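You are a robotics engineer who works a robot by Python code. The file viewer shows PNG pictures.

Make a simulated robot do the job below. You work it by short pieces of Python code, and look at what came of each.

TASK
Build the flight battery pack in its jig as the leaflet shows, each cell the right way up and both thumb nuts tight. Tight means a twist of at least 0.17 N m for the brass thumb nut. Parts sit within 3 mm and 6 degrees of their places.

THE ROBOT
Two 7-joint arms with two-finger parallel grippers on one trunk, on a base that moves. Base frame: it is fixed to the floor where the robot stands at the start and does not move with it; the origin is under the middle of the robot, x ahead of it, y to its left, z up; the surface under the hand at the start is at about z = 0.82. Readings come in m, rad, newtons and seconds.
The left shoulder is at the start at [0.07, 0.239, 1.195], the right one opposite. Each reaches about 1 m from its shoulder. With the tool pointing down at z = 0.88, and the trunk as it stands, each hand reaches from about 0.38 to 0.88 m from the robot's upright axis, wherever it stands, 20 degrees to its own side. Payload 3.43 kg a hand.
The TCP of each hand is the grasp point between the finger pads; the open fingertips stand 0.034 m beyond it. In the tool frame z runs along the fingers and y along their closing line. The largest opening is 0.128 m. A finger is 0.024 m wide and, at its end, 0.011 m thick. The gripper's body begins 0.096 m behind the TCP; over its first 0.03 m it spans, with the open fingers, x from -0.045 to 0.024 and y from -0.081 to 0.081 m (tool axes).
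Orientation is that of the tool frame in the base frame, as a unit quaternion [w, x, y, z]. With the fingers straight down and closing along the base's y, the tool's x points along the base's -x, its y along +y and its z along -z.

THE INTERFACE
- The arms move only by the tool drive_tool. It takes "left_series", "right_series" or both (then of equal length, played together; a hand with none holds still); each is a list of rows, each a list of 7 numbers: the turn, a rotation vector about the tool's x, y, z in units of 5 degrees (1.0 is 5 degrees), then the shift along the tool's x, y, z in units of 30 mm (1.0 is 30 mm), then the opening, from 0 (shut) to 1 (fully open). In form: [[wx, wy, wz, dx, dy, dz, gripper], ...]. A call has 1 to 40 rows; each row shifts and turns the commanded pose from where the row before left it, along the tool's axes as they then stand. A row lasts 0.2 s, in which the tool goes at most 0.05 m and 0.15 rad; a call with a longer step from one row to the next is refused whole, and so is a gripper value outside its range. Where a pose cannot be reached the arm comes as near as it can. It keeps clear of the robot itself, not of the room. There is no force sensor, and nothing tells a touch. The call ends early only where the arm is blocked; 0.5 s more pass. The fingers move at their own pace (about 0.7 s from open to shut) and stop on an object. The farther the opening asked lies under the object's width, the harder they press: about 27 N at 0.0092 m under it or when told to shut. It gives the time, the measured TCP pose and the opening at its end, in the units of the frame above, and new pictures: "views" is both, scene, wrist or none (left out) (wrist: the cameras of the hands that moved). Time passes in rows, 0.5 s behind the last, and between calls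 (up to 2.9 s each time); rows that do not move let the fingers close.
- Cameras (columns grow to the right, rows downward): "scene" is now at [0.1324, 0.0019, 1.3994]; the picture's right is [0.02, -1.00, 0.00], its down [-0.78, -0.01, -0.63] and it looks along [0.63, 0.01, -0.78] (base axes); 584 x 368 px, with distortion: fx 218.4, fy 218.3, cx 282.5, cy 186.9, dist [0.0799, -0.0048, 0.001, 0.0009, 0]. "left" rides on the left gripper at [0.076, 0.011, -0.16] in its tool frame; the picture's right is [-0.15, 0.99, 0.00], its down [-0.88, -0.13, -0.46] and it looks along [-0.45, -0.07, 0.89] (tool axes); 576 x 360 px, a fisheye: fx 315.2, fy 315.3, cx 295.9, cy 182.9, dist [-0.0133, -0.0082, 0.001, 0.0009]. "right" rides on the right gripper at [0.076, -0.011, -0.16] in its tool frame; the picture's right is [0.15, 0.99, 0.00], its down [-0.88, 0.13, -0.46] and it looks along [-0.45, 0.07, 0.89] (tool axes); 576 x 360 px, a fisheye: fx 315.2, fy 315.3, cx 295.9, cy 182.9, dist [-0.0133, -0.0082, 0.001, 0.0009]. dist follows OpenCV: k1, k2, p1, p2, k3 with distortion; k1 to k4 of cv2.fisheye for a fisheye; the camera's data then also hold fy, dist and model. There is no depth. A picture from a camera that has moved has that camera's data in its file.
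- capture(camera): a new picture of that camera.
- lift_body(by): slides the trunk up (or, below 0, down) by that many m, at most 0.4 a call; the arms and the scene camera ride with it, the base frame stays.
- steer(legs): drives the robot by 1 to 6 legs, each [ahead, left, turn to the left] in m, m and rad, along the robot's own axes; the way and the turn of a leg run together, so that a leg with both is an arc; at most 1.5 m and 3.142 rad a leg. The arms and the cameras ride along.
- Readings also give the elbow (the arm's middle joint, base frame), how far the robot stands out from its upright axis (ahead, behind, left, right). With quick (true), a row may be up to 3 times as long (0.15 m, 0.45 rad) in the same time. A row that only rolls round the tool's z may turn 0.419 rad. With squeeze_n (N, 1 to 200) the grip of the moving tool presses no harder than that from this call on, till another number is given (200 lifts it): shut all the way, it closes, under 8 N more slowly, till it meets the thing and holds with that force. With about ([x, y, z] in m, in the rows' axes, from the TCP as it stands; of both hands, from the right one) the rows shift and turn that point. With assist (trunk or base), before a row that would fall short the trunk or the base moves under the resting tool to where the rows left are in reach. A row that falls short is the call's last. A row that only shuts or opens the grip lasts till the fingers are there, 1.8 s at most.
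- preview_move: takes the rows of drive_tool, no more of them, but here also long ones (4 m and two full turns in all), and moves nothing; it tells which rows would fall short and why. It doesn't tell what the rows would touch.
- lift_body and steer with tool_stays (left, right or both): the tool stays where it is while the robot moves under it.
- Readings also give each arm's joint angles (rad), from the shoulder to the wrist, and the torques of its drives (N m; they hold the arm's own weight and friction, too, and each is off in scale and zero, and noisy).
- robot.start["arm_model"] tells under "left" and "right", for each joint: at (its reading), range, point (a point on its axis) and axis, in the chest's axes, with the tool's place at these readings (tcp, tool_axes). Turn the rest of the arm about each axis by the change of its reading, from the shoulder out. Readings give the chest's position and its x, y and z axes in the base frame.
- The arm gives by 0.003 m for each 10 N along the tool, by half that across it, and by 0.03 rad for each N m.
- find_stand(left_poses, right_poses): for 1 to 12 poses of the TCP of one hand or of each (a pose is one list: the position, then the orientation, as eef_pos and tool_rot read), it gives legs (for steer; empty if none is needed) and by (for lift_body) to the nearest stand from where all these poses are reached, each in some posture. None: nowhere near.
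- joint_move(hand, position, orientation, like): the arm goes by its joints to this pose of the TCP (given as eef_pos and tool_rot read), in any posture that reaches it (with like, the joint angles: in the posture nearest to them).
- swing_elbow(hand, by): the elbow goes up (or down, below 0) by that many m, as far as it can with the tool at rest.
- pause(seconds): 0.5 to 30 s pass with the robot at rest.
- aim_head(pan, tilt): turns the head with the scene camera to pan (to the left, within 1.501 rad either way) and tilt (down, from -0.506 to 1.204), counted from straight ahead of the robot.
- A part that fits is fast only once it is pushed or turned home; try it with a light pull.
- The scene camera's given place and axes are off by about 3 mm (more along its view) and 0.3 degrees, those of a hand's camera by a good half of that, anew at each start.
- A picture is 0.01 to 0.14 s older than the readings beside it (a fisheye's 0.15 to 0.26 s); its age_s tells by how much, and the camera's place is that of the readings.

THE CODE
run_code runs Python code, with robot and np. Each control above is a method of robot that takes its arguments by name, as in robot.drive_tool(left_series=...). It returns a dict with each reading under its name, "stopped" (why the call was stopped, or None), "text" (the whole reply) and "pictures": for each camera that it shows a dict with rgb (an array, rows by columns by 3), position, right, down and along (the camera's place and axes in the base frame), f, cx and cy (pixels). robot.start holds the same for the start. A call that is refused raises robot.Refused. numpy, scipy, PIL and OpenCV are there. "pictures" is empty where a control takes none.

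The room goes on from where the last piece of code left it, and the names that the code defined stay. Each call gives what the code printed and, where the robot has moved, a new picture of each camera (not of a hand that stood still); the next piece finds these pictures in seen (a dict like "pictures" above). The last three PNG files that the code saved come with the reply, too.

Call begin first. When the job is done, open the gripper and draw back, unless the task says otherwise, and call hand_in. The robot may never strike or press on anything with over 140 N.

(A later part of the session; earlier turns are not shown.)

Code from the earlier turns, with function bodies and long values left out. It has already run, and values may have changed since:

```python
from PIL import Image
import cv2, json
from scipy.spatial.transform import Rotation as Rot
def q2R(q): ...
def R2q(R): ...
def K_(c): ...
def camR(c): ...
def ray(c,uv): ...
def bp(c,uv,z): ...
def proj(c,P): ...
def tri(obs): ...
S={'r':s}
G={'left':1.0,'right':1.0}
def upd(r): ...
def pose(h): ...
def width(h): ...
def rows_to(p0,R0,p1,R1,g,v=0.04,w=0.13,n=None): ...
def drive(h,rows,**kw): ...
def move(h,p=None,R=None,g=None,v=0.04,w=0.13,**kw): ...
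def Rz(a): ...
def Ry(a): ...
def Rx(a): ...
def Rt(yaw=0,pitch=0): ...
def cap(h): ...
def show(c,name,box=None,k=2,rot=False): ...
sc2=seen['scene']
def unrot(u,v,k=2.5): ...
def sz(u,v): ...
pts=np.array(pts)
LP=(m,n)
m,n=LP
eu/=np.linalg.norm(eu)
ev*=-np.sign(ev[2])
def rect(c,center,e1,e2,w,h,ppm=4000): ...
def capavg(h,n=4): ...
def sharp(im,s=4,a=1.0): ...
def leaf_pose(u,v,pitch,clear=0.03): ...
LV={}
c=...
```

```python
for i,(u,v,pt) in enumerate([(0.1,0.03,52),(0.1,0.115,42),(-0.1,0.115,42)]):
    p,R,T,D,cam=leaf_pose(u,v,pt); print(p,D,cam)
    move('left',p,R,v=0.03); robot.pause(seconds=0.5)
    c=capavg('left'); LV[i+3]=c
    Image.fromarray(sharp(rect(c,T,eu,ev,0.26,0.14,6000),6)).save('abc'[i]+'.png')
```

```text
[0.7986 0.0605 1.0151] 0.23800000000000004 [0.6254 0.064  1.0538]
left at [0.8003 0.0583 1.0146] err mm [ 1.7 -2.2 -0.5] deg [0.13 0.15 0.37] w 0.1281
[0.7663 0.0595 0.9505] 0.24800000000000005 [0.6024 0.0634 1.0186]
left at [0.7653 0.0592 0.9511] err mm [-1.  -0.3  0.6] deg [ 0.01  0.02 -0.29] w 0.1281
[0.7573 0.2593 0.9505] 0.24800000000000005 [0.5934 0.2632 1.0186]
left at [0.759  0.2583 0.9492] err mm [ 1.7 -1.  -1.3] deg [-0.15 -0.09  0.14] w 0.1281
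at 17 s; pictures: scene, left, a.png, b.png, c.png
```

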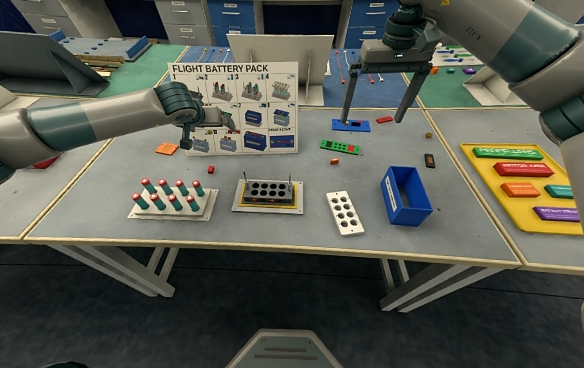

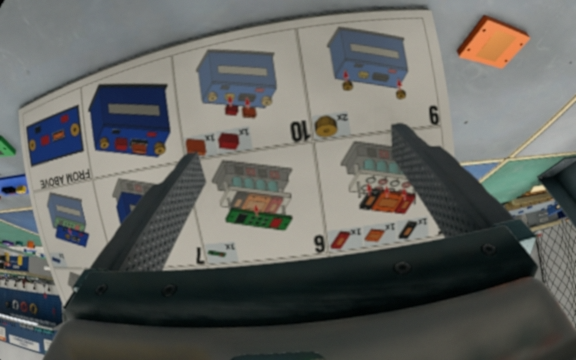

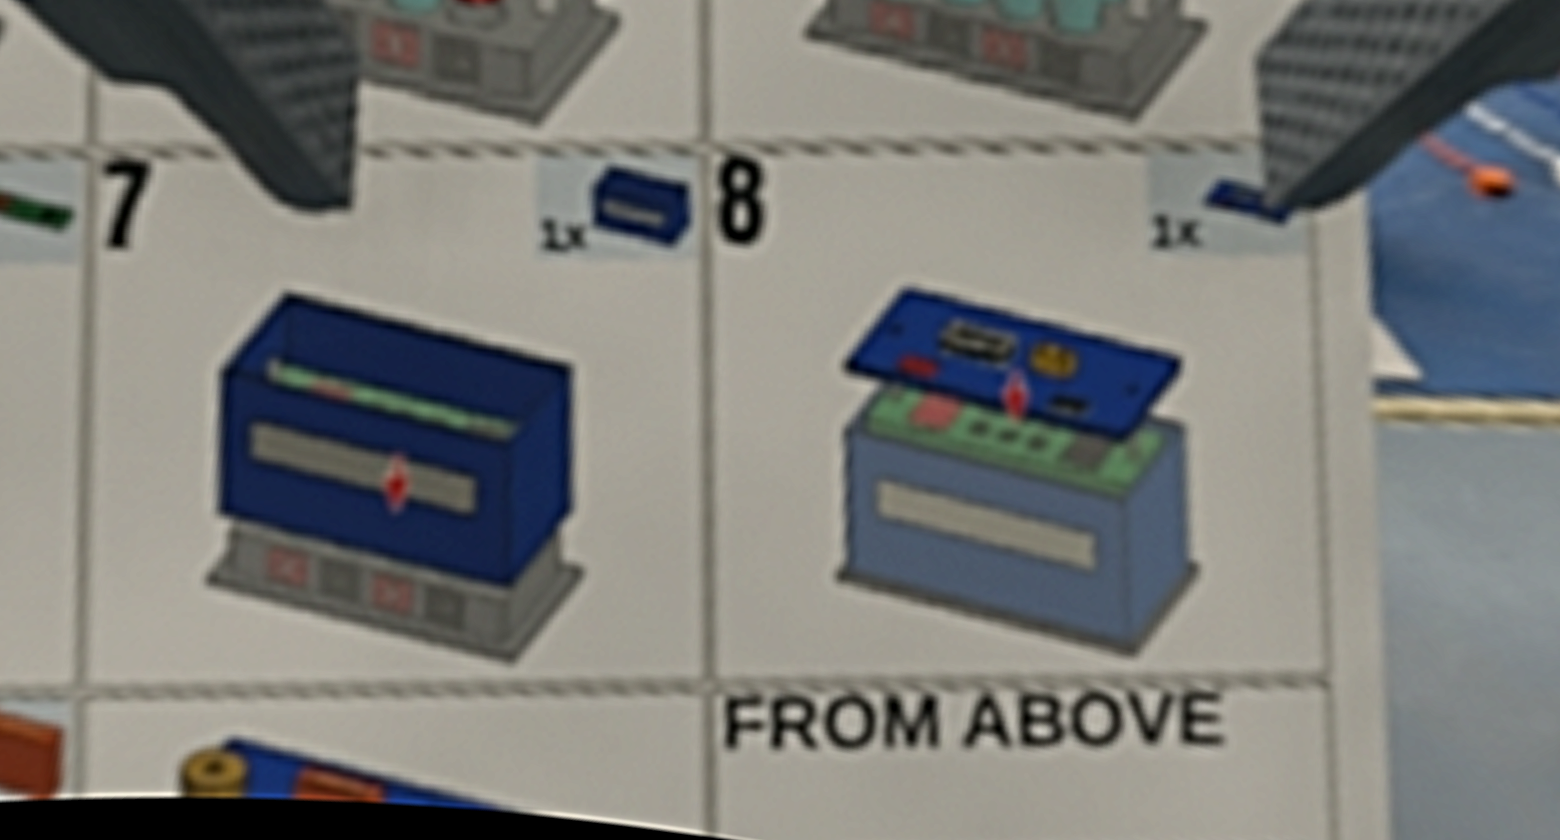

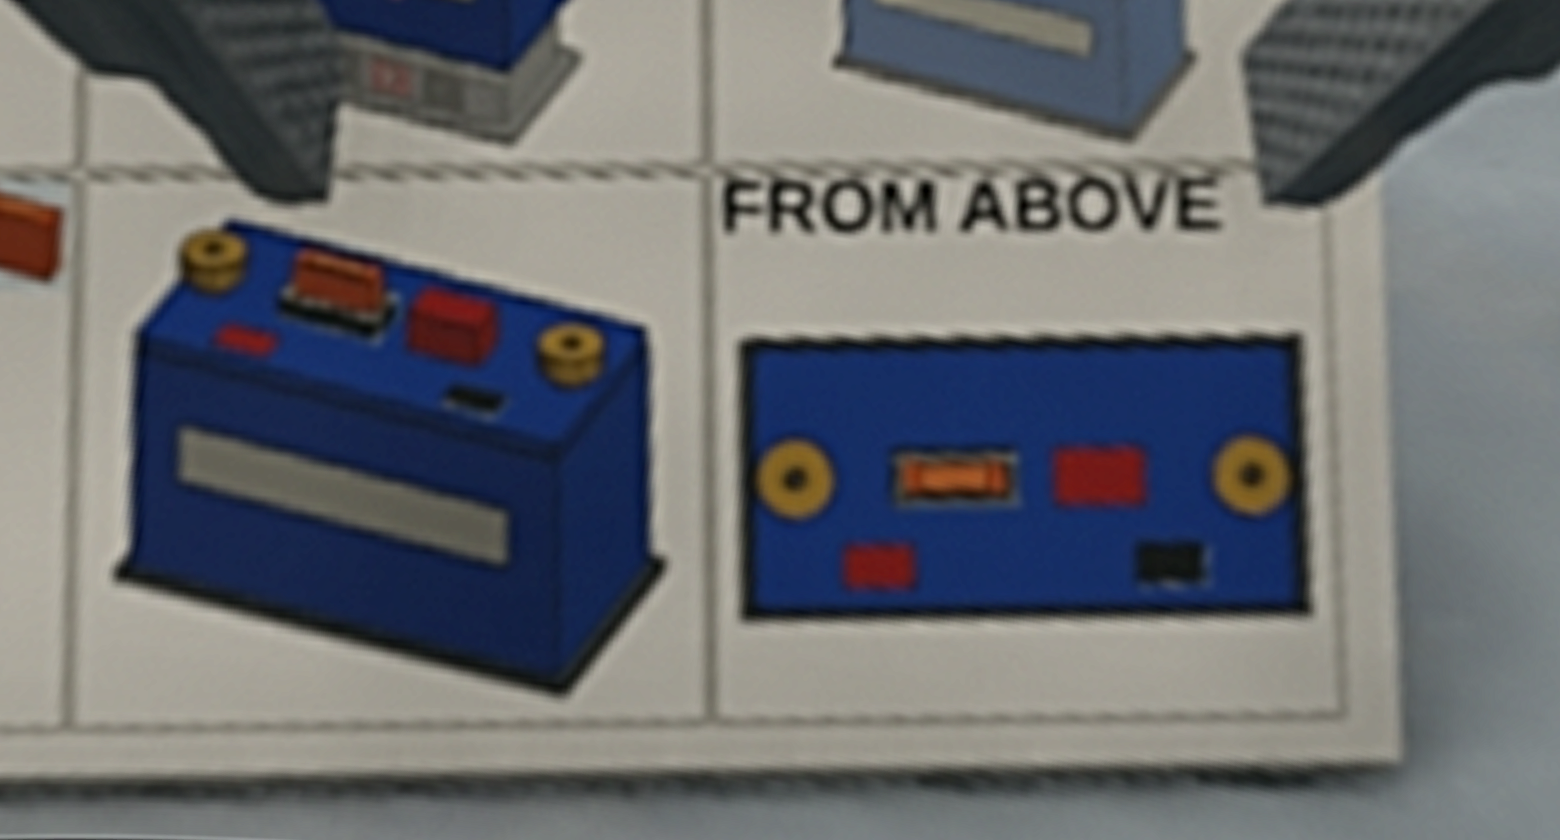

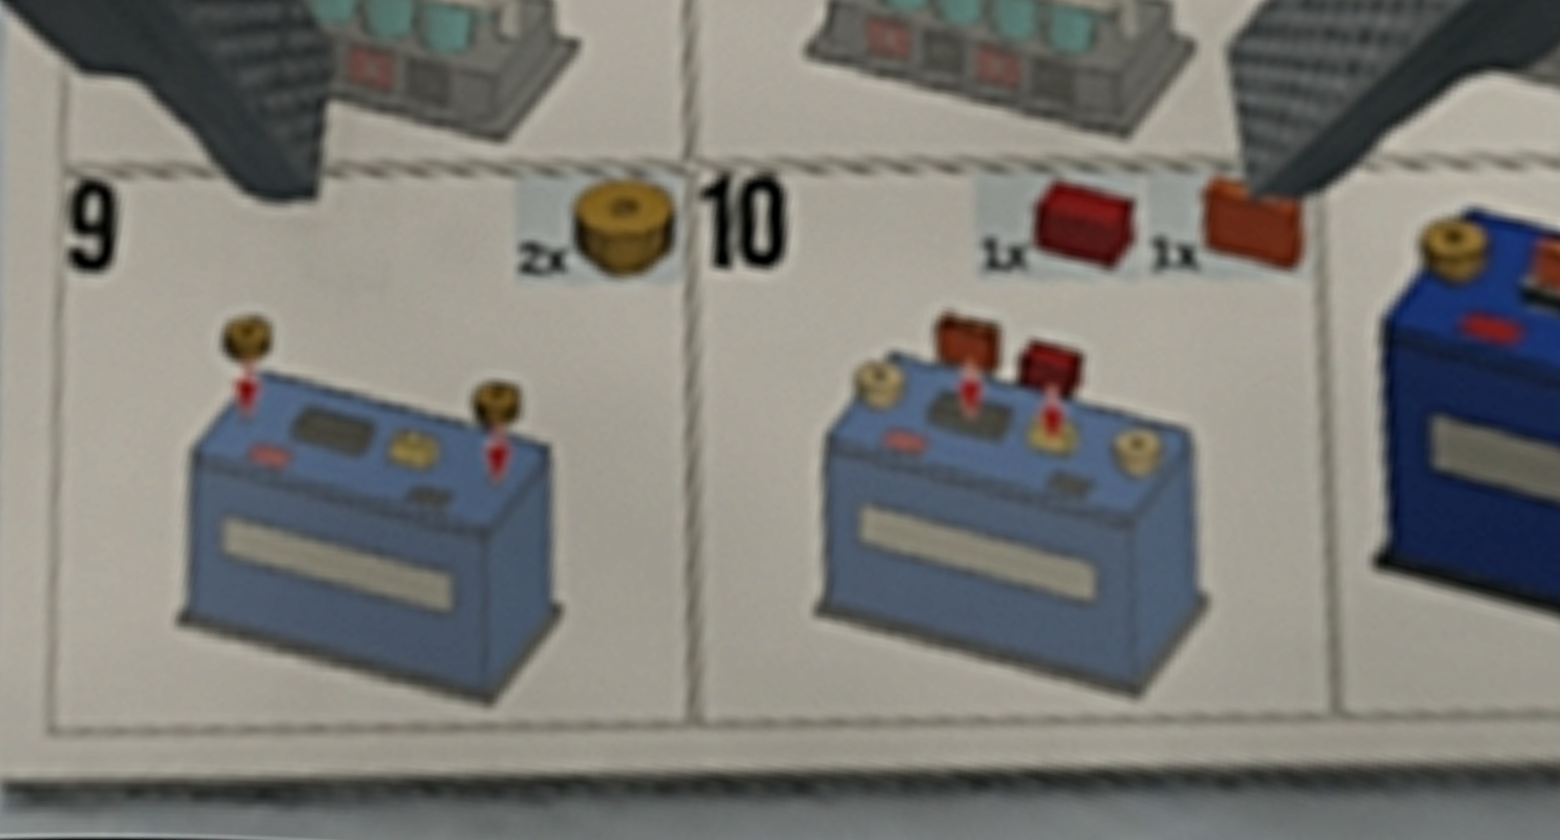

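```python
DB={'left':[],'right':[]}
def snap(h,n=2,tag=''):
    upd(robot.pause(seconds=0.5))
    c=capavg(h,n); c['p'],c['R']=pose(h); c['h']=h; c['tag']=tag; c['w']=width(h); c['q']=np.array(S['r'][h+'_joint angles'])
    DB[h].append(c); return c
move('left',[0.68,0.27,1.05],Rt(0,30))
move('left',[0.56,0.34,1.0],Rt(0,0))
c=snap('left'); show(c,'a.png',k=2.5,rot=True)
print((c['position']-c['p'])@c['R'], c['R'].T@camR(c))
move('left',[0.6,0.06,1.02],Rt(0,0))
c=snap('left'); show(c,'b.png',k=2.5,rot=True)
print((c['position']-c['p'])@c['R'], c['R'].T@camR(c))
```

```text
left at [0.6798 0.2721 1.0508] err mm [-0.2  2.1  0.8] deg [-0.11  0.09 -0.03] w 0.1281
left at [0.5585 0.3409 1.    ] err mm [-1.5  0.9  0. ] deg [ 0.   -0.11 -0.23] w 0.1281
[ 0.0752  0.0125 -0.1597] [[-0.1459 -0.8801 -0.4517]
 [ 0.9893 -0.13   -0.0665]
 [-0.0002 -0.4567  0.8897]]
left at [0.6023 0.0608 1.0192] err mm [ 2.3  0.8 -0.8] deg [ 0.23 -0.11 -0.11] w 0.1281
[ 0.0757  0.0111 -0.159 ] [[-0.1461 -0.8813 -0.4494]
 [ 0.9892 -0.1298 -0.067 ]
 [ 0.0007 -0.4544  0.8908]]
at 23 s; pictures: scene, left, a.png, b.png
```

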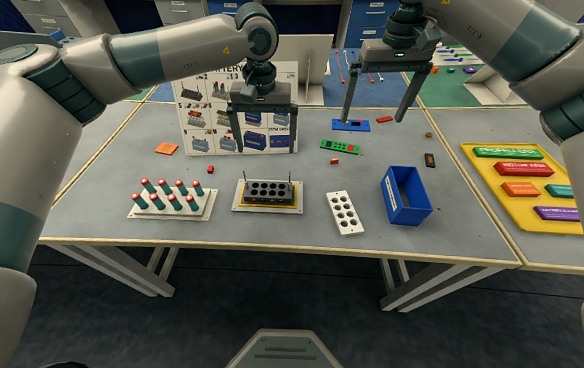

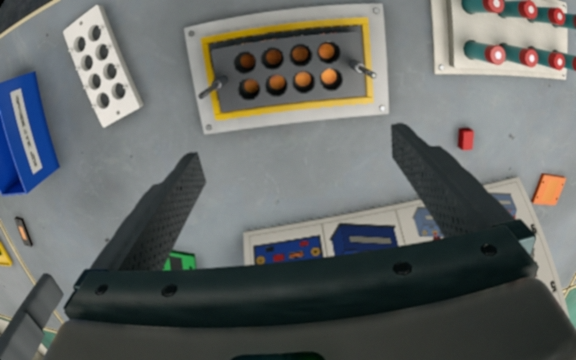

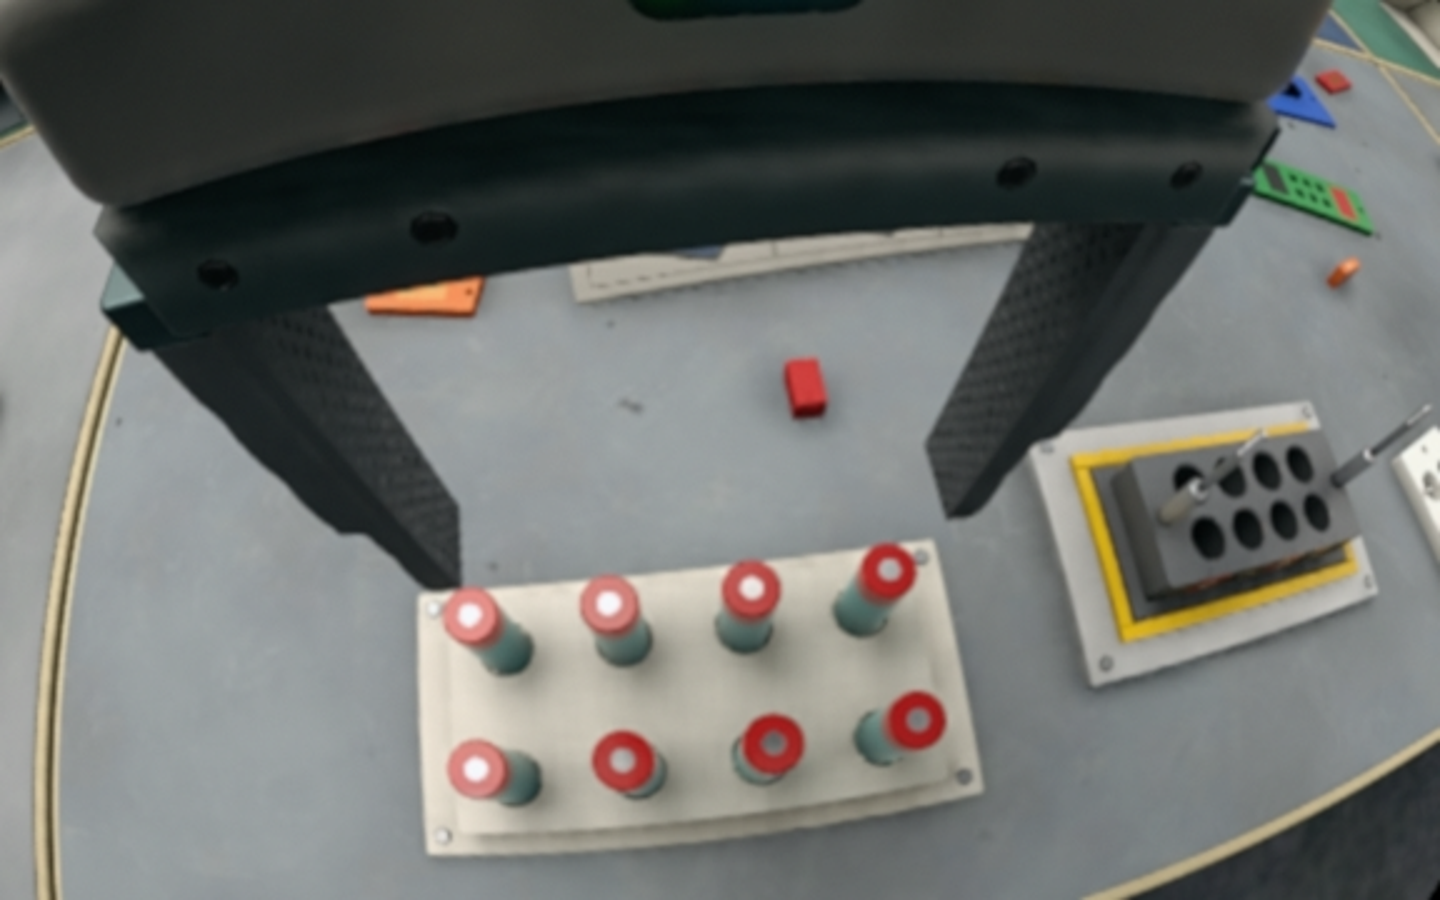

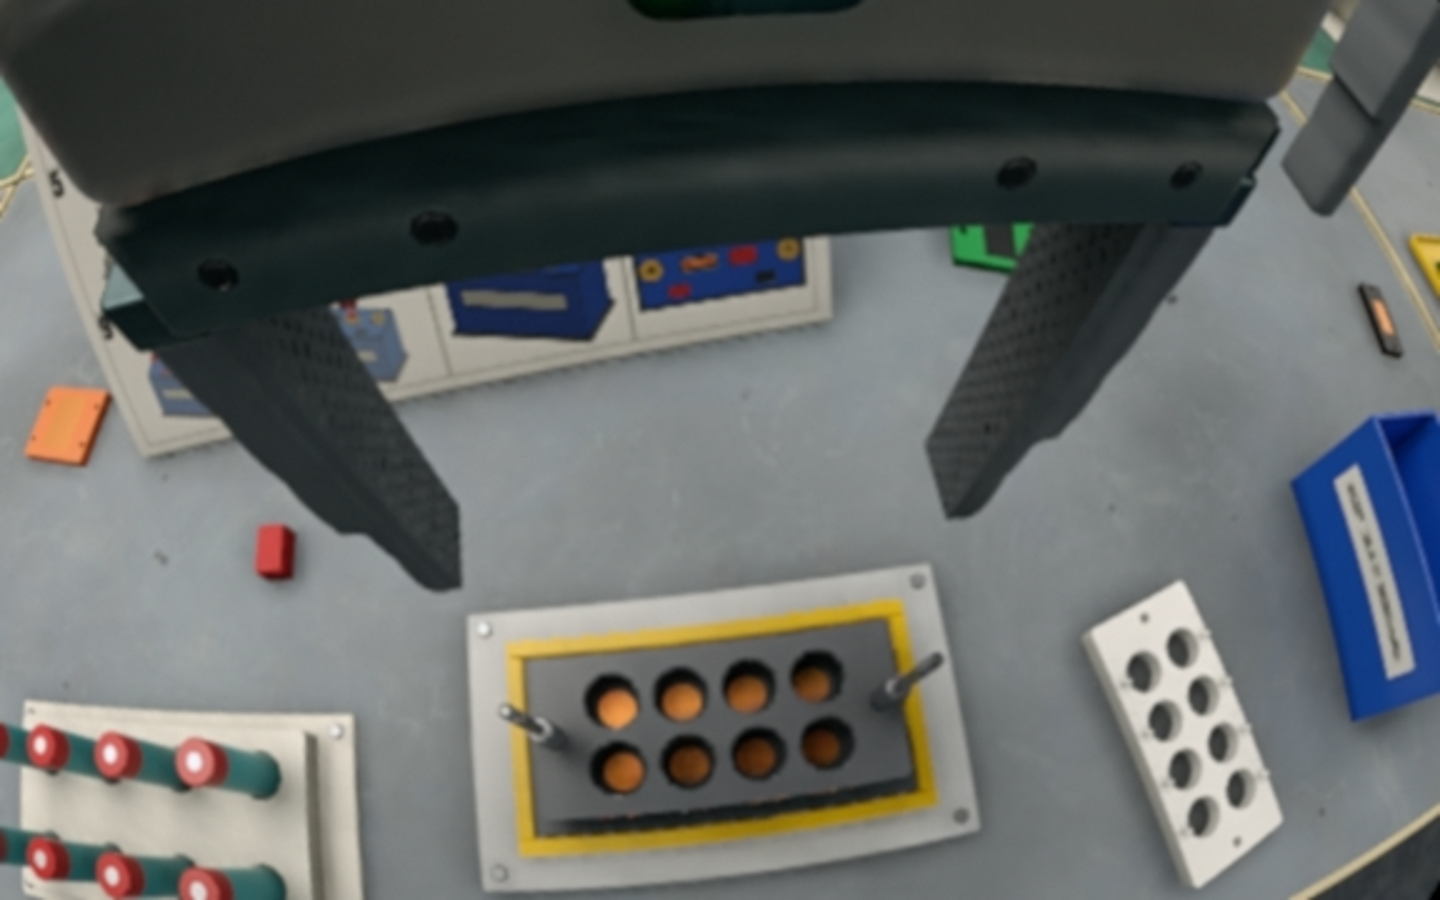

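```python
move('right',[0.62,-0.36,1.08],Rt(0,0))
c=snap('right'); show(c,'a.png',k=2.5,rot=True)
J=np.array([0.55,0.055,0.85])
def look(h,T,yaw,pitch,D,off=12):
    R=Rt(yaw,pitch); sg=1 if h=='left' else -1
    d=R@np.array([-np.sin(np.radians(off)),-0.05*sg,np.cos(np.radians(off))])
    return np.array(T)-D*d-R@np.array([0.076,0.011*sg,-0.16]),R
for yaw,pitch,D in [(0,0,0.32),(0,20,0.33),(-45,10,0.33),(-90,10,0.33),(-90,-10,0.33),(-45,-12,0.33),(0,-15,0.33),(45,0,0.33)]:
    p,R=look('left',J,yaw,pitch,D)
    p0,R0=pose('left')
    t=robot.preview_move(left_series=rows_to(p0,R0,p,R,1.0))['text']
    print(yaw,pitch,p,t)
    if t.startswith('every'):
        move('left',p,R); c=snap('left',tag='jig')
print(S['r']['text'])
```

```text
right at [ 0.6185 -0.3606  1.0808] err mm [-1.5 -0.6  0.8] deg [0.   0.11 0.  ] w 0.1281
0 0 [0.5595 0.06   1.003 ] every row is in reach
left at [0.5599 0.0597 1.0043] err mm [ 0.4 -0.3  1.3] deg [0.23 0.23 0.46] w 0.1281
0 20 [0.5013 0.0605 1.0055] every row is in reach
left at [0.4995 0.0614 1.0052] err mm [-1.8  0.9 -0.3] deg [-0.13 -0.39  0.09] w 0.1281
-45 10 [0.539  0.0737 1.0116] every row is in reach
left at [0.5394 0.0739 1.0114] err mm [ 0.4  0.2 -0.2] deg [-0.02  0.06 -0.47] w 0.1281
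-90 10 [0.5555 0.076  1.0116] left hand would fall short: row 5, 6 (row 5: joint 7 at its end (1 is at the shoulder); short by 0.003 m and 0.122 rad; another posture of the arm reaches the last pose; with assist the robot looks for a place from which the rows are in reach)
-90 -10 [0.5555 0.0195 1.009 ] left hand would fall short: row 6, 7 (row 6: joint 7 at its end (1 is at the shoulder); short by 0.008 m and 0.122 rad; another posture of the arm reaches the last pose; with assist the robot looks for a place from which the rows are in reach)
-45 -12 [0.5829 0.0298 1.0077] every row is in reach
left at [0.5835 0.0305 1.0062] err mm [ 0.6  0.7 -1.5] deg [0.32 0.16 0.06] w 0.1281
0 -15 [0.5993 0.0605 1.0053] every row is in reach
left at [0.5996 0.0612 1.0047] err mm [ 0.3  0.7 -0.6] deg [ 0.01 -0.05  0.11] w 0.1281
45 0 [0.5513 0.0641 1.0128] every row is in reach
left at [0.5523 0.064  1.0123] err mm [ 1.  -0.1 -0.5] deg [-0.11 -0.04  0.18] w 0.1281
clock: 39.2
left_eef_pos: [0.5522, 0.064, 1.0126]
left_tool_rot: [0.0, -0.384, 0.923, 0.0]
left_gripper_width: 0.1281
left_joint angles: [1.721, 0.445, -1.613, 1.878, -1.44, 1.55, -0.925]
left_joint torques: [23.51, -0.74, 8.73, 0.16, 0.0, -0.11, -0.02]
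left_elbow: [0.4656, 0.3923, 1.2531]
right_eef_pos: [0.6185, -0.3604, 1.0806]
right_tool_rot: [-0.001, 0.0, 1.0, 0.0]
right_gripper_width: 0.1281
right_joint angles: [1.686, 0.916, -1.403, 1.656, -1.478, 1.82, -2.384]
right_joint torques: [23.75, 2.05, 9.12, -1.46, -0.17, 0.29, 0.08]
right_elbow: [0.3521, -0.5601, 1.2332]
trunk travel left (down, up): [-0.676, 0.264]
robot x, y, heading: [-0.0009, -0.003, -0.004]
stands out: [0.673, 0.299, 0.457, 0.639]
chest position: [0.0056, -0.0009, 1.1948]
chest axes: [[1.0, 0.0, -0.0044], [0.0, 1.0, 0.001], [0.0044, -0.001, 1.0]]
head pan, tilt: [0.019, 0.887]
at 39 s; pictures: scene, right, left, a.png
```

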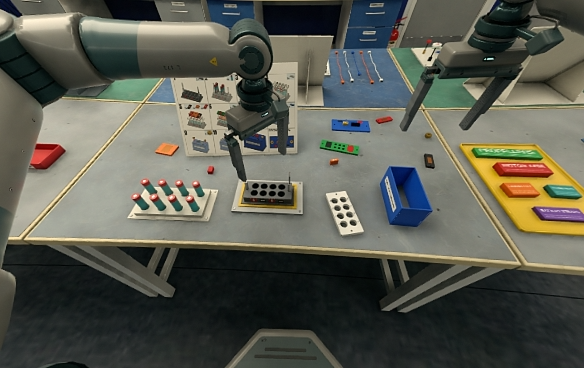

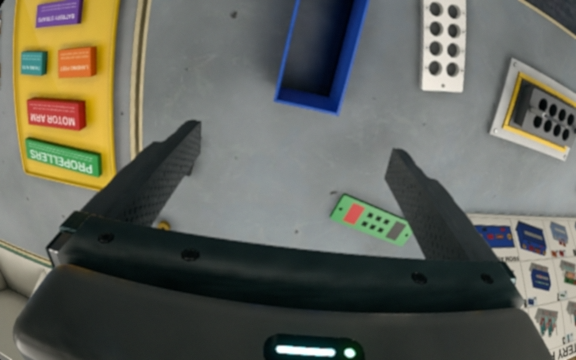

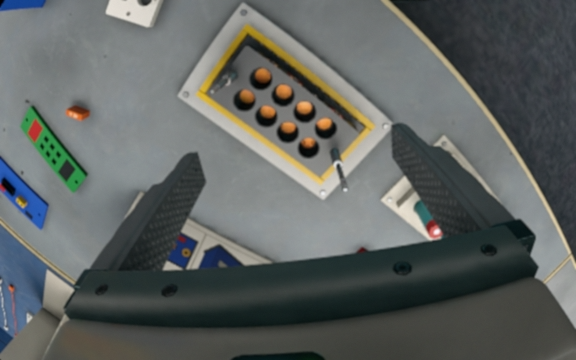

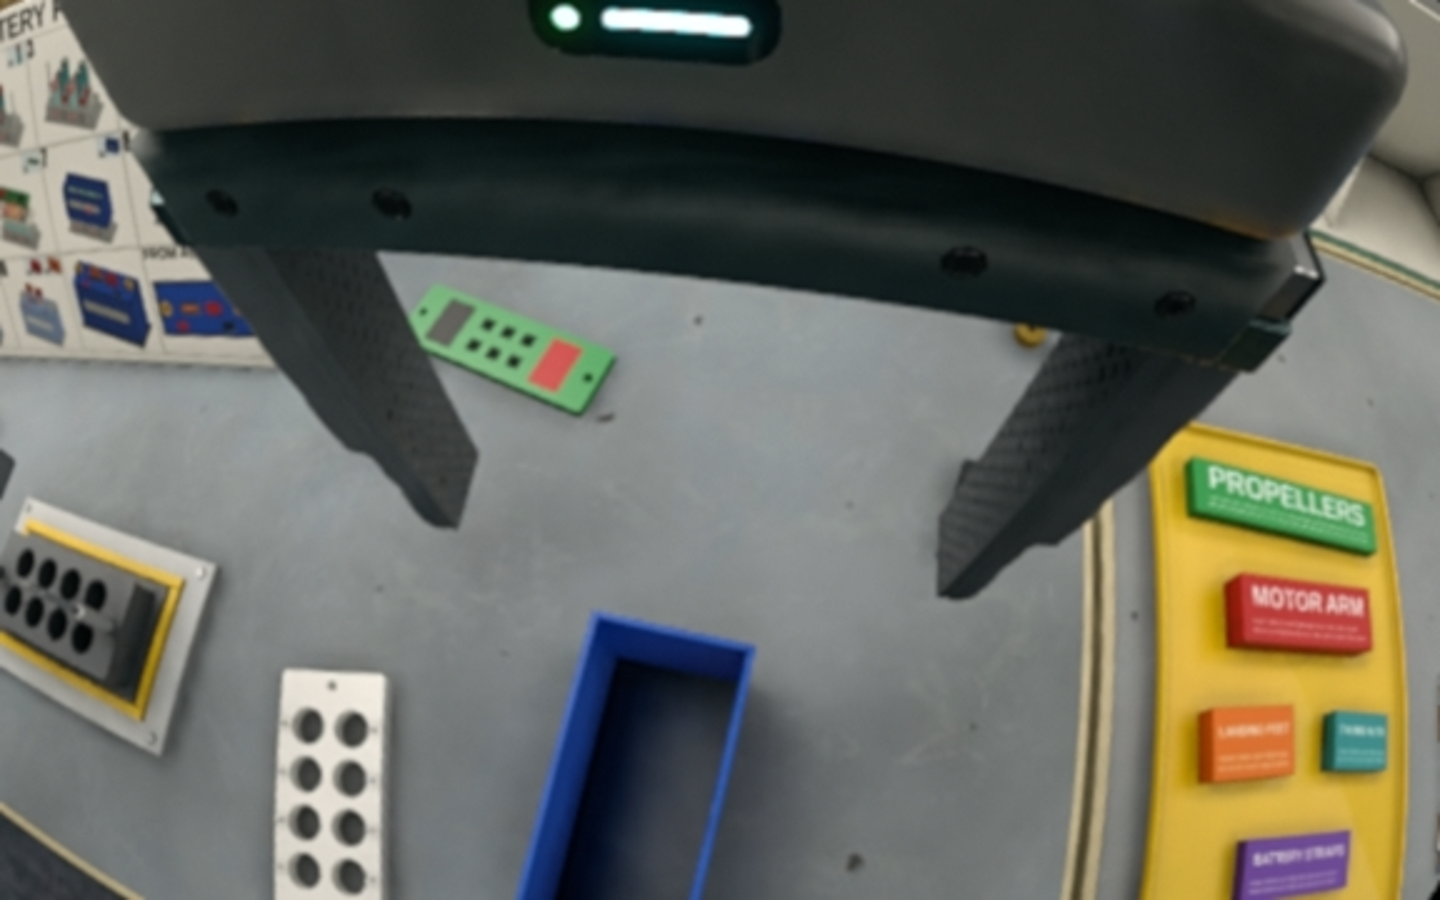

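```python
def goto(h,p,R,**kw):
    p0,R0=pose(h)
    rows=rows_to(p0,R0,np.array(p,float),R,G[h],0.1,0.15)
    t=robot.preview_move(**{h+'_series':rows[:40]})['text']
    if not t.startswith('every'):
        print('NOT DONE',p,t); return None
    return move(h,p,R,**kw)
for yaw,pitch,D in [(90,15,0.33),(90,-12,0.33),(135,0,0.33),(180,10,0.33),(180,-10,0.33),(90,0,0.4)]:
    p,R=look('left',J,yaw,pitch,D)
    if goto('left',p,R): c=snap('left',tag='jig')
ims=[rect(c,J,np.array([0,-1.,0]),np.array([-1.,0,0]),0.26,0.16,1600) for c in DB['left'] if c['tag']=='jig']
def grid(ims,nc):
    h=max(i.shape[0] for i in ims);w=max(i.shape[1] for i in ims)
    nr=(len(ims)+nc-1)//nc; o=np.zeros((nr*h,nc*w,3),np.uint8)
    for k,i in enumerate(ims): o[k//nc*h:k//nc*h+i.shape[0],k%nc*w:k%nc*w+i.shape[1]]=i
    return o
def sv(a,name): Image.fromarray(a).save(name)
sv(grid(ims,4),'a.png')
```

```text
left at [0.5441 0.0211 1.0094] err mm [-0.4  1.1  0.2] deg [ 0.11  0.04 -0.32] w 0.1281
left at [0.5438 0.0941 1.0088] err mm [-0.7 -2.   1.1] deg [-0.34 -0.32  0.03] w 0.1281
left at [0.5403 0.0579 1.0105] err mm [-0.6  1.6 -2.3] deg [-0.15 -0.06  0.23] w 0.1281
left at [0.5716 0.0495 1.013 ] err mm [0.6 0.  1.4] deg [ 0.1  -0.13 -0.12] w 0.1281
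left at [0.5146 0.0509 1.0088] err mm [ 0.1  1.4 -0.2] deg [-0.12  0.02  0.1 ] w 0.1281
left at [0.5421 0.0479 1.0813] err mm [1.1 0.1 0. ] deg [-0.16  0.   -0.16] w 0.1281
at 54 s; pictures: scene, left, a.png
```

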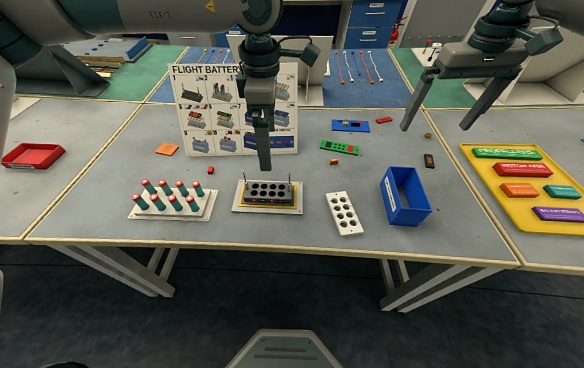

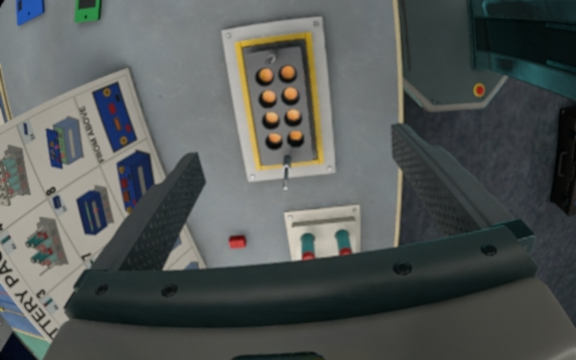

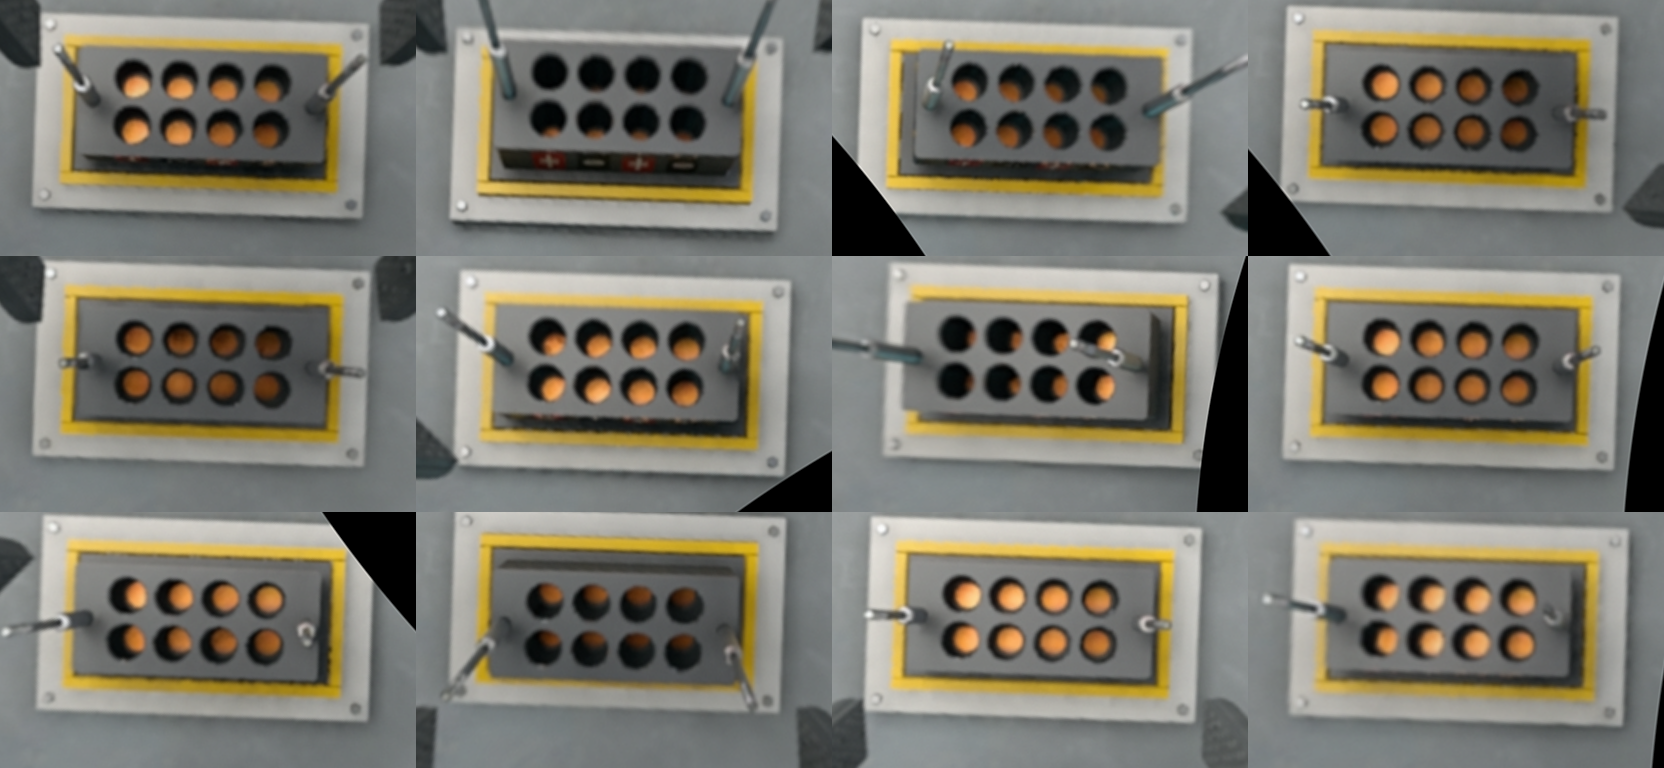

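```python
from scipy.optimize import least_squares
from scipy.ndimage import map_coordinates, gaussian_filter1d
def chan(c,kind):
    key='_'+kind
    if key not in c:
        im=c['rgb'].astype(np.float32); r,g,b=im[...,0],im[...,1],im[...,2]
        c[key]={'b':b,'r':r,'g':g,'l':(r+g+b)/3,'y':(r+g)/2-b,'red':r-(g+b)/2,'grn':g-(r+b)/2,'blu':b-(r+g)/2,'teal':(g+b)/2-r,'or':r-b,
                'sat':im.max(2)-im.min(2),'min':im.min(2),'max':im.max(2)}[kind]
    return c[key]
def find_edges(c,cam,P,N,kind,pol,W=4,thr=4):
    # P points, N 3D in-plane outward normals, given with tangents T; pol=+1: value rises outward
    P,T,O=P,N[0],N[1]
    u=proj(cam,P); t=proj(cam,P+1e-4*T)-u; t/=np.linalg.norm(t,axis=1)[:,None]+1e-12
    nn=np.c_[t[:,1],-t[:,0]]; o=proj(cam,P+1e-4*O)-u; nn*=np.sign((nn*o).sum(1))[:,None]
    ss=np.arange(-W-2,W+2.01,0.25); X=u[:,None,:]+ss[None,:,None]*nn[:,None,:]
    im=chan(c,kind); pr=map_coordinates(im,[X[...,1],X[...,0]],order=1,mode='nearest')
    g=gaussian_filter1d(pr,2.5,axis=1,order=1)*4
    g=g*pol if pol else np.abs(g)
    gi=g[:,8:-8]; k=gi.argmax(1); ok=(k>0)&(k<gi.shape[1]-1); k=k+8; i=np.arange(len(k))
    a,b,cc=g[i,k-1],g[i,k],g[i,k+1]; d=0.5*(a-cc)/(a-2*b+cc-1e-9)
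    sv_=ss[k]+np.clip(d,-1,1)*0.25
    H,Wd=im.shape
    ok&=(b>thr)&(u[:,0]>3)&(u[:,0]<Wd-4)&(u[:,1]>3)&(u[:,1]<H-4)
    if 'mask' in c: ok&=map_coordinates(c['mask'].astype(np.float32),[u[:,1],u[:,0]],order=0,mode='nearest')>0.5
    return u+sv_[:,None]*nn,nn,ok,b
def circ(C,r,n=24,R=np.eye(3)):
    a=np.arange(n)*2*np.pi/n; O=np.c_[np.cos(a),np.sin(a),0*a]@R.T; T=np.c_[-np.sin(a),np.cos(a),0*a]@R.T
    return np.array(C)+r*O,T,O
def seg(A,B,O,n=10,e=0.08):
    A=np.array(A,float);B=np.array(B,float);t=np.linspace(e,1-e,n)[:,None];T=(B-A)/np.linalg.norm(B-A)
    return A+t*(B-A),np.tile(T,(n,1)),np.tile(np.array(O,float),(n,1))
def withpose(c,pos,Rc):
    d={k:c[k] for k in('f','fy','cx','cy','dist','model')}; d['position']=pos; d['right'],d['down'],d['along']=Rc.T; return d
MOUNT={}
for h in DB:
    MOUNT[h]=(np.mean([(c['position']-c['p'])@c['R'] for c in DB[h]],0),Rot.from_matrix([c['R'].T@camR(c) for c in DB[h]]).mean().as_matrix())
    print(h,MOUNT[h][0],np.std([(c['position']-c['p'])@c['R'] for c in DB[h]],0))
    print(np.degrees(np.std([Rot.from_matrix(MOUNT[h][1].T@c['R'].T@camR(c)).as_rotvec() for c in DB[h]],0)))
def camA(c,x):  # given camera pose + correction in camera frame
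    Rc=camR(c); U,_,Vt=np.linalg.svd(Rc); Rc=U@Vt
    return withpose(c,c['position']+Rc@x[:3]*1e-3,Rc@Rot.from_rotvec(x[3:6]*1e-3).as_matrix())
def camB(c,x):
    t,Rm=MOUNT[c['h']]; Rc=c['R']@Rm
    return withpose(c,c['p']+c['R']@t+Rc@x[:3]*1e-3,Rc@Rot.from_rotvec(x[3:6]*1e-3).as_matrix())
def holes_model(m):
    # m: cx,cy,z (mm), yaw deg, pitch col, pitch row, r
    R=Rz(m[3]); out=[]
    for i in range(4):
        for j in range(2):
            C=np.array([m[0],m[1],m[2]])*1e-3+R@np.array([(j-.5)*m[5],(1.5-i)*m[4],0])*1e-3
            out.append(circ(C,m[6]*1e-3,24)+('b',1))
    return out
def fit(views,model,x0,camf,iters=(5,3,2,2),prior=None,thr=4,verbose=True,fs=0.4):
    x=np.array(x0,float)
    for W in iters:
        obs=[]
        for vi,c in enumerate(views):
            cam=camf(c,x,vi); E=[];
            for (P,T,O,kind,pol) in model(x,c):
                E.append(find_edges(c,cam,P,(T,O),kind,pol,W,thr))
            obs.append([np.concatenate([e[k] for e in E]) for k in range(3)])
        def res(x,split=False):
            rr=[]
            for vi,(c,(e,nn,ok)) in enumerate(zip(views,obs)):
                P=np.concatenate([mm[0] for mm in model(x,c)])
                rr.append(((proj(camf(c,x,vi),P[ok])-e[ok])*nn[ok]).sum(1) if ok.any() else np.zeros(0))
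            if split: return rr
            if prior: rr.append(prior(x))
            return np.concatenate(rr)
        sol=least_squares(res,x,loss='soft_l1',f_scale=fs,diff_step=None,x_scale=1.0); x=sol.x
    rr=res(x,True)
    if verbose: print('x',np.round(x,2),'\n med|r|',[round(float(np.median(np.abs(r))),2) if len(r) else None for r in rr],[len(r) for r in rr])
    return x
VL=[c for c in DB['left'] if c['tag']=='jig']
m0=[547,57,857,-2,28,28,10.5]
for cf in (camA,camB):
    x=fit(VL,lambda x,c:holes_model(x[6:]),[0]*6+m0,lambda c,x,vi:cf(c,x),prior=lambda x:np.r_[x[:3]/2,x[3:6]/3]*0.5)
```

```text
left [ 0.0755  0.0115 -0.16  ] [0.001  0.0008 0.0009]
[0.0837 0.0592 0.0752]
right [ 0.0771 -0.0109 -0.1587] [0. 0. 0.]
[0. 0. 0.]
x [  1.     0.13   0.32   5.21  -1.07   0.14 545.27  58.83 849.1   -1.32  29.37  29.79  10.52] 
 med|r| [1.01, 0.86, 0.71, 0.98, 0.53, 0.94, 0.82, 0.96, 1.19, 0.68, 1.07, 0.73] [26, 51, 11, 20, 10, 26, 37, 20, 32, 35, 35, 42]
x [ -3.29  -1.19   0.37  -5.16   9.1    0.35 546.56  56.6  861.18  -0.65  28.53  32.28  11.21] 
 med|r| [0.69, 1.3, 0.7, 0.94, 0.92, 0.74, 0.88, 1.07, 0.67, 0.95, 0.7, 1.04] [26, 11, 11, 17, 21, 37, 32, 20, 24, 16, 22, 30]
at 54 s; pictures: none, as the robot has not moved
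```

```python
m0=[564,59,857,-2,28.5,28.5,10.5]
for cf in (camA,camB):
    x=fit(VL,lambda x,c:holes_model(x[6:]),[0]*6+m0,lambda c,x,vi:cf(c,x),prior=lambda x:np.r_[x[:3]/2,x[3:6]/3]*0.5)
    if cf is camA: xA=x
    # per view shifts
    print([np.round(fit([c],lambda y,c:holes_model(np.r_[x[6:8]+y[:2],x[8:]]),[0,0],lambda c,y,vi:cf(c,x),verbose=False,iters=(3,2)),1).tolist() for c in VL])
```

```text
x [  3.05   2.78 -46.64 -25.71  -4.16   2.74 563.77  59.82 861.11  -2.24  31.96  31.91  12.68] 
 med|r| [0.41, 0.35, 0.77, 0.32, 0.32, 0.65, 0.78, 0.45, 0.33, 0.25, 0.45, 0.33] [181, 192, 189, 192, 192, 174, 185, 186, 189, 192, 189, 169]
[[0.2, 0.4], [0.6, 0.2], [-1.4, 0.0], [0.5, -0.1], [0.4, -0.4], [-1.3, -0.1], [1.1, -0.6], [-0.8, -0.5], [-0.3, 0.2], [-0.3, 0.3], [0.6, 0.3], [-0.2, -0.1]]
x [ -2.71   8.51 -23.23   5.2    6.04  22.71 562.64  59.37 860.13  -3.13  30.11  30.04  11.98] 
 med|r| [0.64, 0.39, 0.38, 0.2, 0.23, 0.36, 0.41, 0.53, 0.32, 0.21, 0.44, 0.38] [180, 192, 192, 192, 192, 178, 186, 186, 188, 192, 191, 172]
[[0.7, -0.6], [0.1, 0.5], [0.0, 0.8], [0.0, -0.0], [0.0, -0.2], [0.2, -0.3], [0.4, 0.5], [-0.9, -0.4], [-0.2, -0.5], [0.2, 0.0], [-0.3, 0.6], [0.4, 0.3]]
at 54 s; pictures: none, as the robot has not moved
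```

```python
RK=np.array([0.515,0.34,0.87])
for yaw,pitch,D in [(90,0,0.33),(45,10,0.3),(0,0,0.27),(0,20,0.3),(0,-12,0.3),(0,0,0.42)]:
    p,R=look('left',RK,yaw,pitch,D)
    if goto('left',p,R): c=snap('left',tag='rack')
move('left',[0.5,0.42,1.1],Rt(0,0))
J=np.array([0.564,0.059,0.855])
move('right',[0.57,-0.15,1.05],Rt(0,0)); snap('right',tag='jig')
for yaw,pitch,D in [(0,0,0.32),(0,20,0.33),(0,-15,0.33),(35,0,0.33),(-45,10,0.33),(-90,12,0.33),(-90,-12,0.33),(-135,0,0.33),(-180,0,0.33),(-90,0,0.42)]:
    p,R=look('right',J,yaw,pitch,D)
    if goto('right',p,R): c=snap('right',tag='jig')
```

```text
left at [0.5082 0.3479 1.0329] err mm [-1.3  0.5  0.1] deg [-0.   -0.16  0.32] w 0.1281
left at [0.5039 0.336  1.0033] err mm [-1.4  0.1 -0.5] deg [-0.04  0.07 -0.41] w 0.1281
left at [0.5357 0.3413 0.9741] err mm [ 0.8 -1.2  0. ] deg [ 0.    0.23 -0.11] w 0.1281
left at [0.4809 0.343  1.0008] err mm [-1.3 -1.   0.7] deg [-0.15 -0.04  0.21] w 0.1281
left at [0.5555 0.3428 0.9982] err mm [-0.6 -1.2  0.5] deg [-0.11  0.06  0.01] w 0.1281
left at [0.5037 0.3499 1.1205] err mm [ 0.  -0.1 -0.3] deg [ 0.34  0.   -0.11] w 0.1281
left at [0.4997 0.4203 1.1   ] err mm [-0.3  0.3  0. ] deg [-0.34 -0.34 -0.11] w 0.1281
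right at [ 0.5706 -0.1489  1.0504] err mm [0.6 1.1 0.4] deg [-0.11 -0.34 -0.11] w 0.1281
right at [0.573  0.0561 1.0064] err mm [-0.5  2.1 -1.6] deg [0.   0.11 0.  ] w 0.1281
right at [0.5168 0.0524 1.0115] err mm [ 1.5 -1.1  1. ] deg [ 0.36  0.08 -0.05] w 0.1281
right at [0.6127 0.052  1.0101] err mm [-0.6 -1.5 -0.2] deg [-0.21 -0.18  0.14] w 0.1281
right at [0.5724 0.0592 1.018 ] err mm [-0.8  0.5  0.2] deg [-0.21  0.29  0.02] w 0.1281
right at [0.5461 0.0712 1.0165] err mm [ 0.8  1.2 -0.1] deg [-0.16 -0.49  0.03] w 0.1281
right at [0.5594 0.0847 1.0167] err mm [ 0.9 -0.9  0.9] deg [ 0.07  0.36 -0.45] w 0.1281
right at [0.5576 0.0175 1.0141] err mm [-0.9 -0.4  1.4] deg [ 0.01 -0.01  0.08] w 0.1281
right at [0.5555 0.0577 1.0169] err mm [ 0.6  0.  -0.9] deg [ 0.04 -0.11  0.03] w 0.1281
right at [0.5571 0.064  1.0184] err mm [ 0.5 -0.5  0.6] deg [-0.23 -0.11  0.23] w 0.1281
right at [0.5544 0.0707 1.106 ] err mm [0.4 0.4 0.2] deg [ 0.08  0.24 -0.08] w 0.1281
at 97 s; pictures: scene, right, left
```

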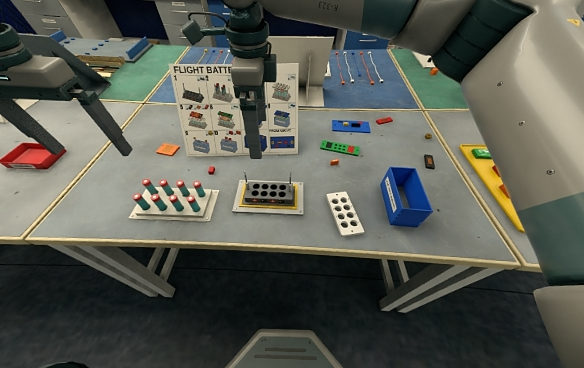

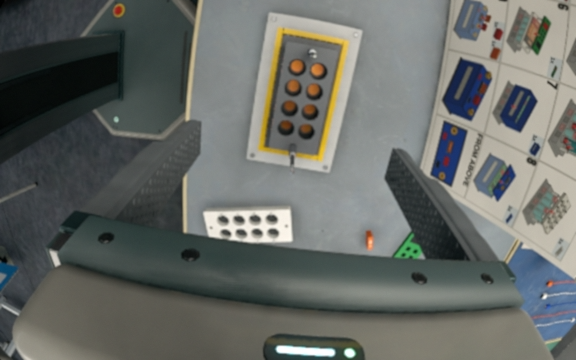

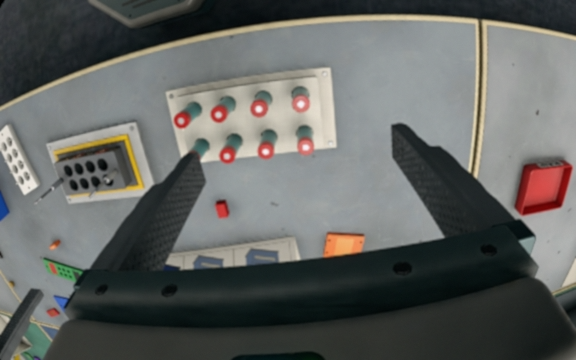

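```python
goto('right',[0.56,-0.15,1.08],Rt(-45,0))
p,R=look('right',[0.5,-0.185,0.82],0,0,0.27)
goto('right',p,R); c=snap('right',tag='spacer'); show(c,'a.png',k=2.5,rot=True)
goto('right',[0.72,-0.28,1.0],Rt(0,20)); c=snap('right',tag='far'); show(c,'b.png',k=2.5,rot=True)
goto('right',[0.85,-0.33,0.98],Rt(0,30)); c=snap('right',tag='far'); show(c,'c.png',k=2.5,rot=True)
```

```text
right at [ 0.5597 -0.152   1.0809] err mm [-0.3 -2.   0.9] deg [ 0.27 -0.24  0.08] w 0.1281
right at [ 0.5188 -0.1861  0.9234] err mm [-1.1  1.4 -0.7] deg [-0.11  0.11 -0.11] w 0.1281
right at [ 0.7193 -0.2794  1.0011] err mm [-0.7  0.6  1.1] deg [0.   0.19 0.  ] w 0.1281
right at [ 0.8508 -0.3295  0.9792] err mm [ 0.8  0.5 -0.8] deg [-0.06  0.09  0.22] w 0.1281
at 107 s; pictures: scene, right, a.png, b.png, c.png
```

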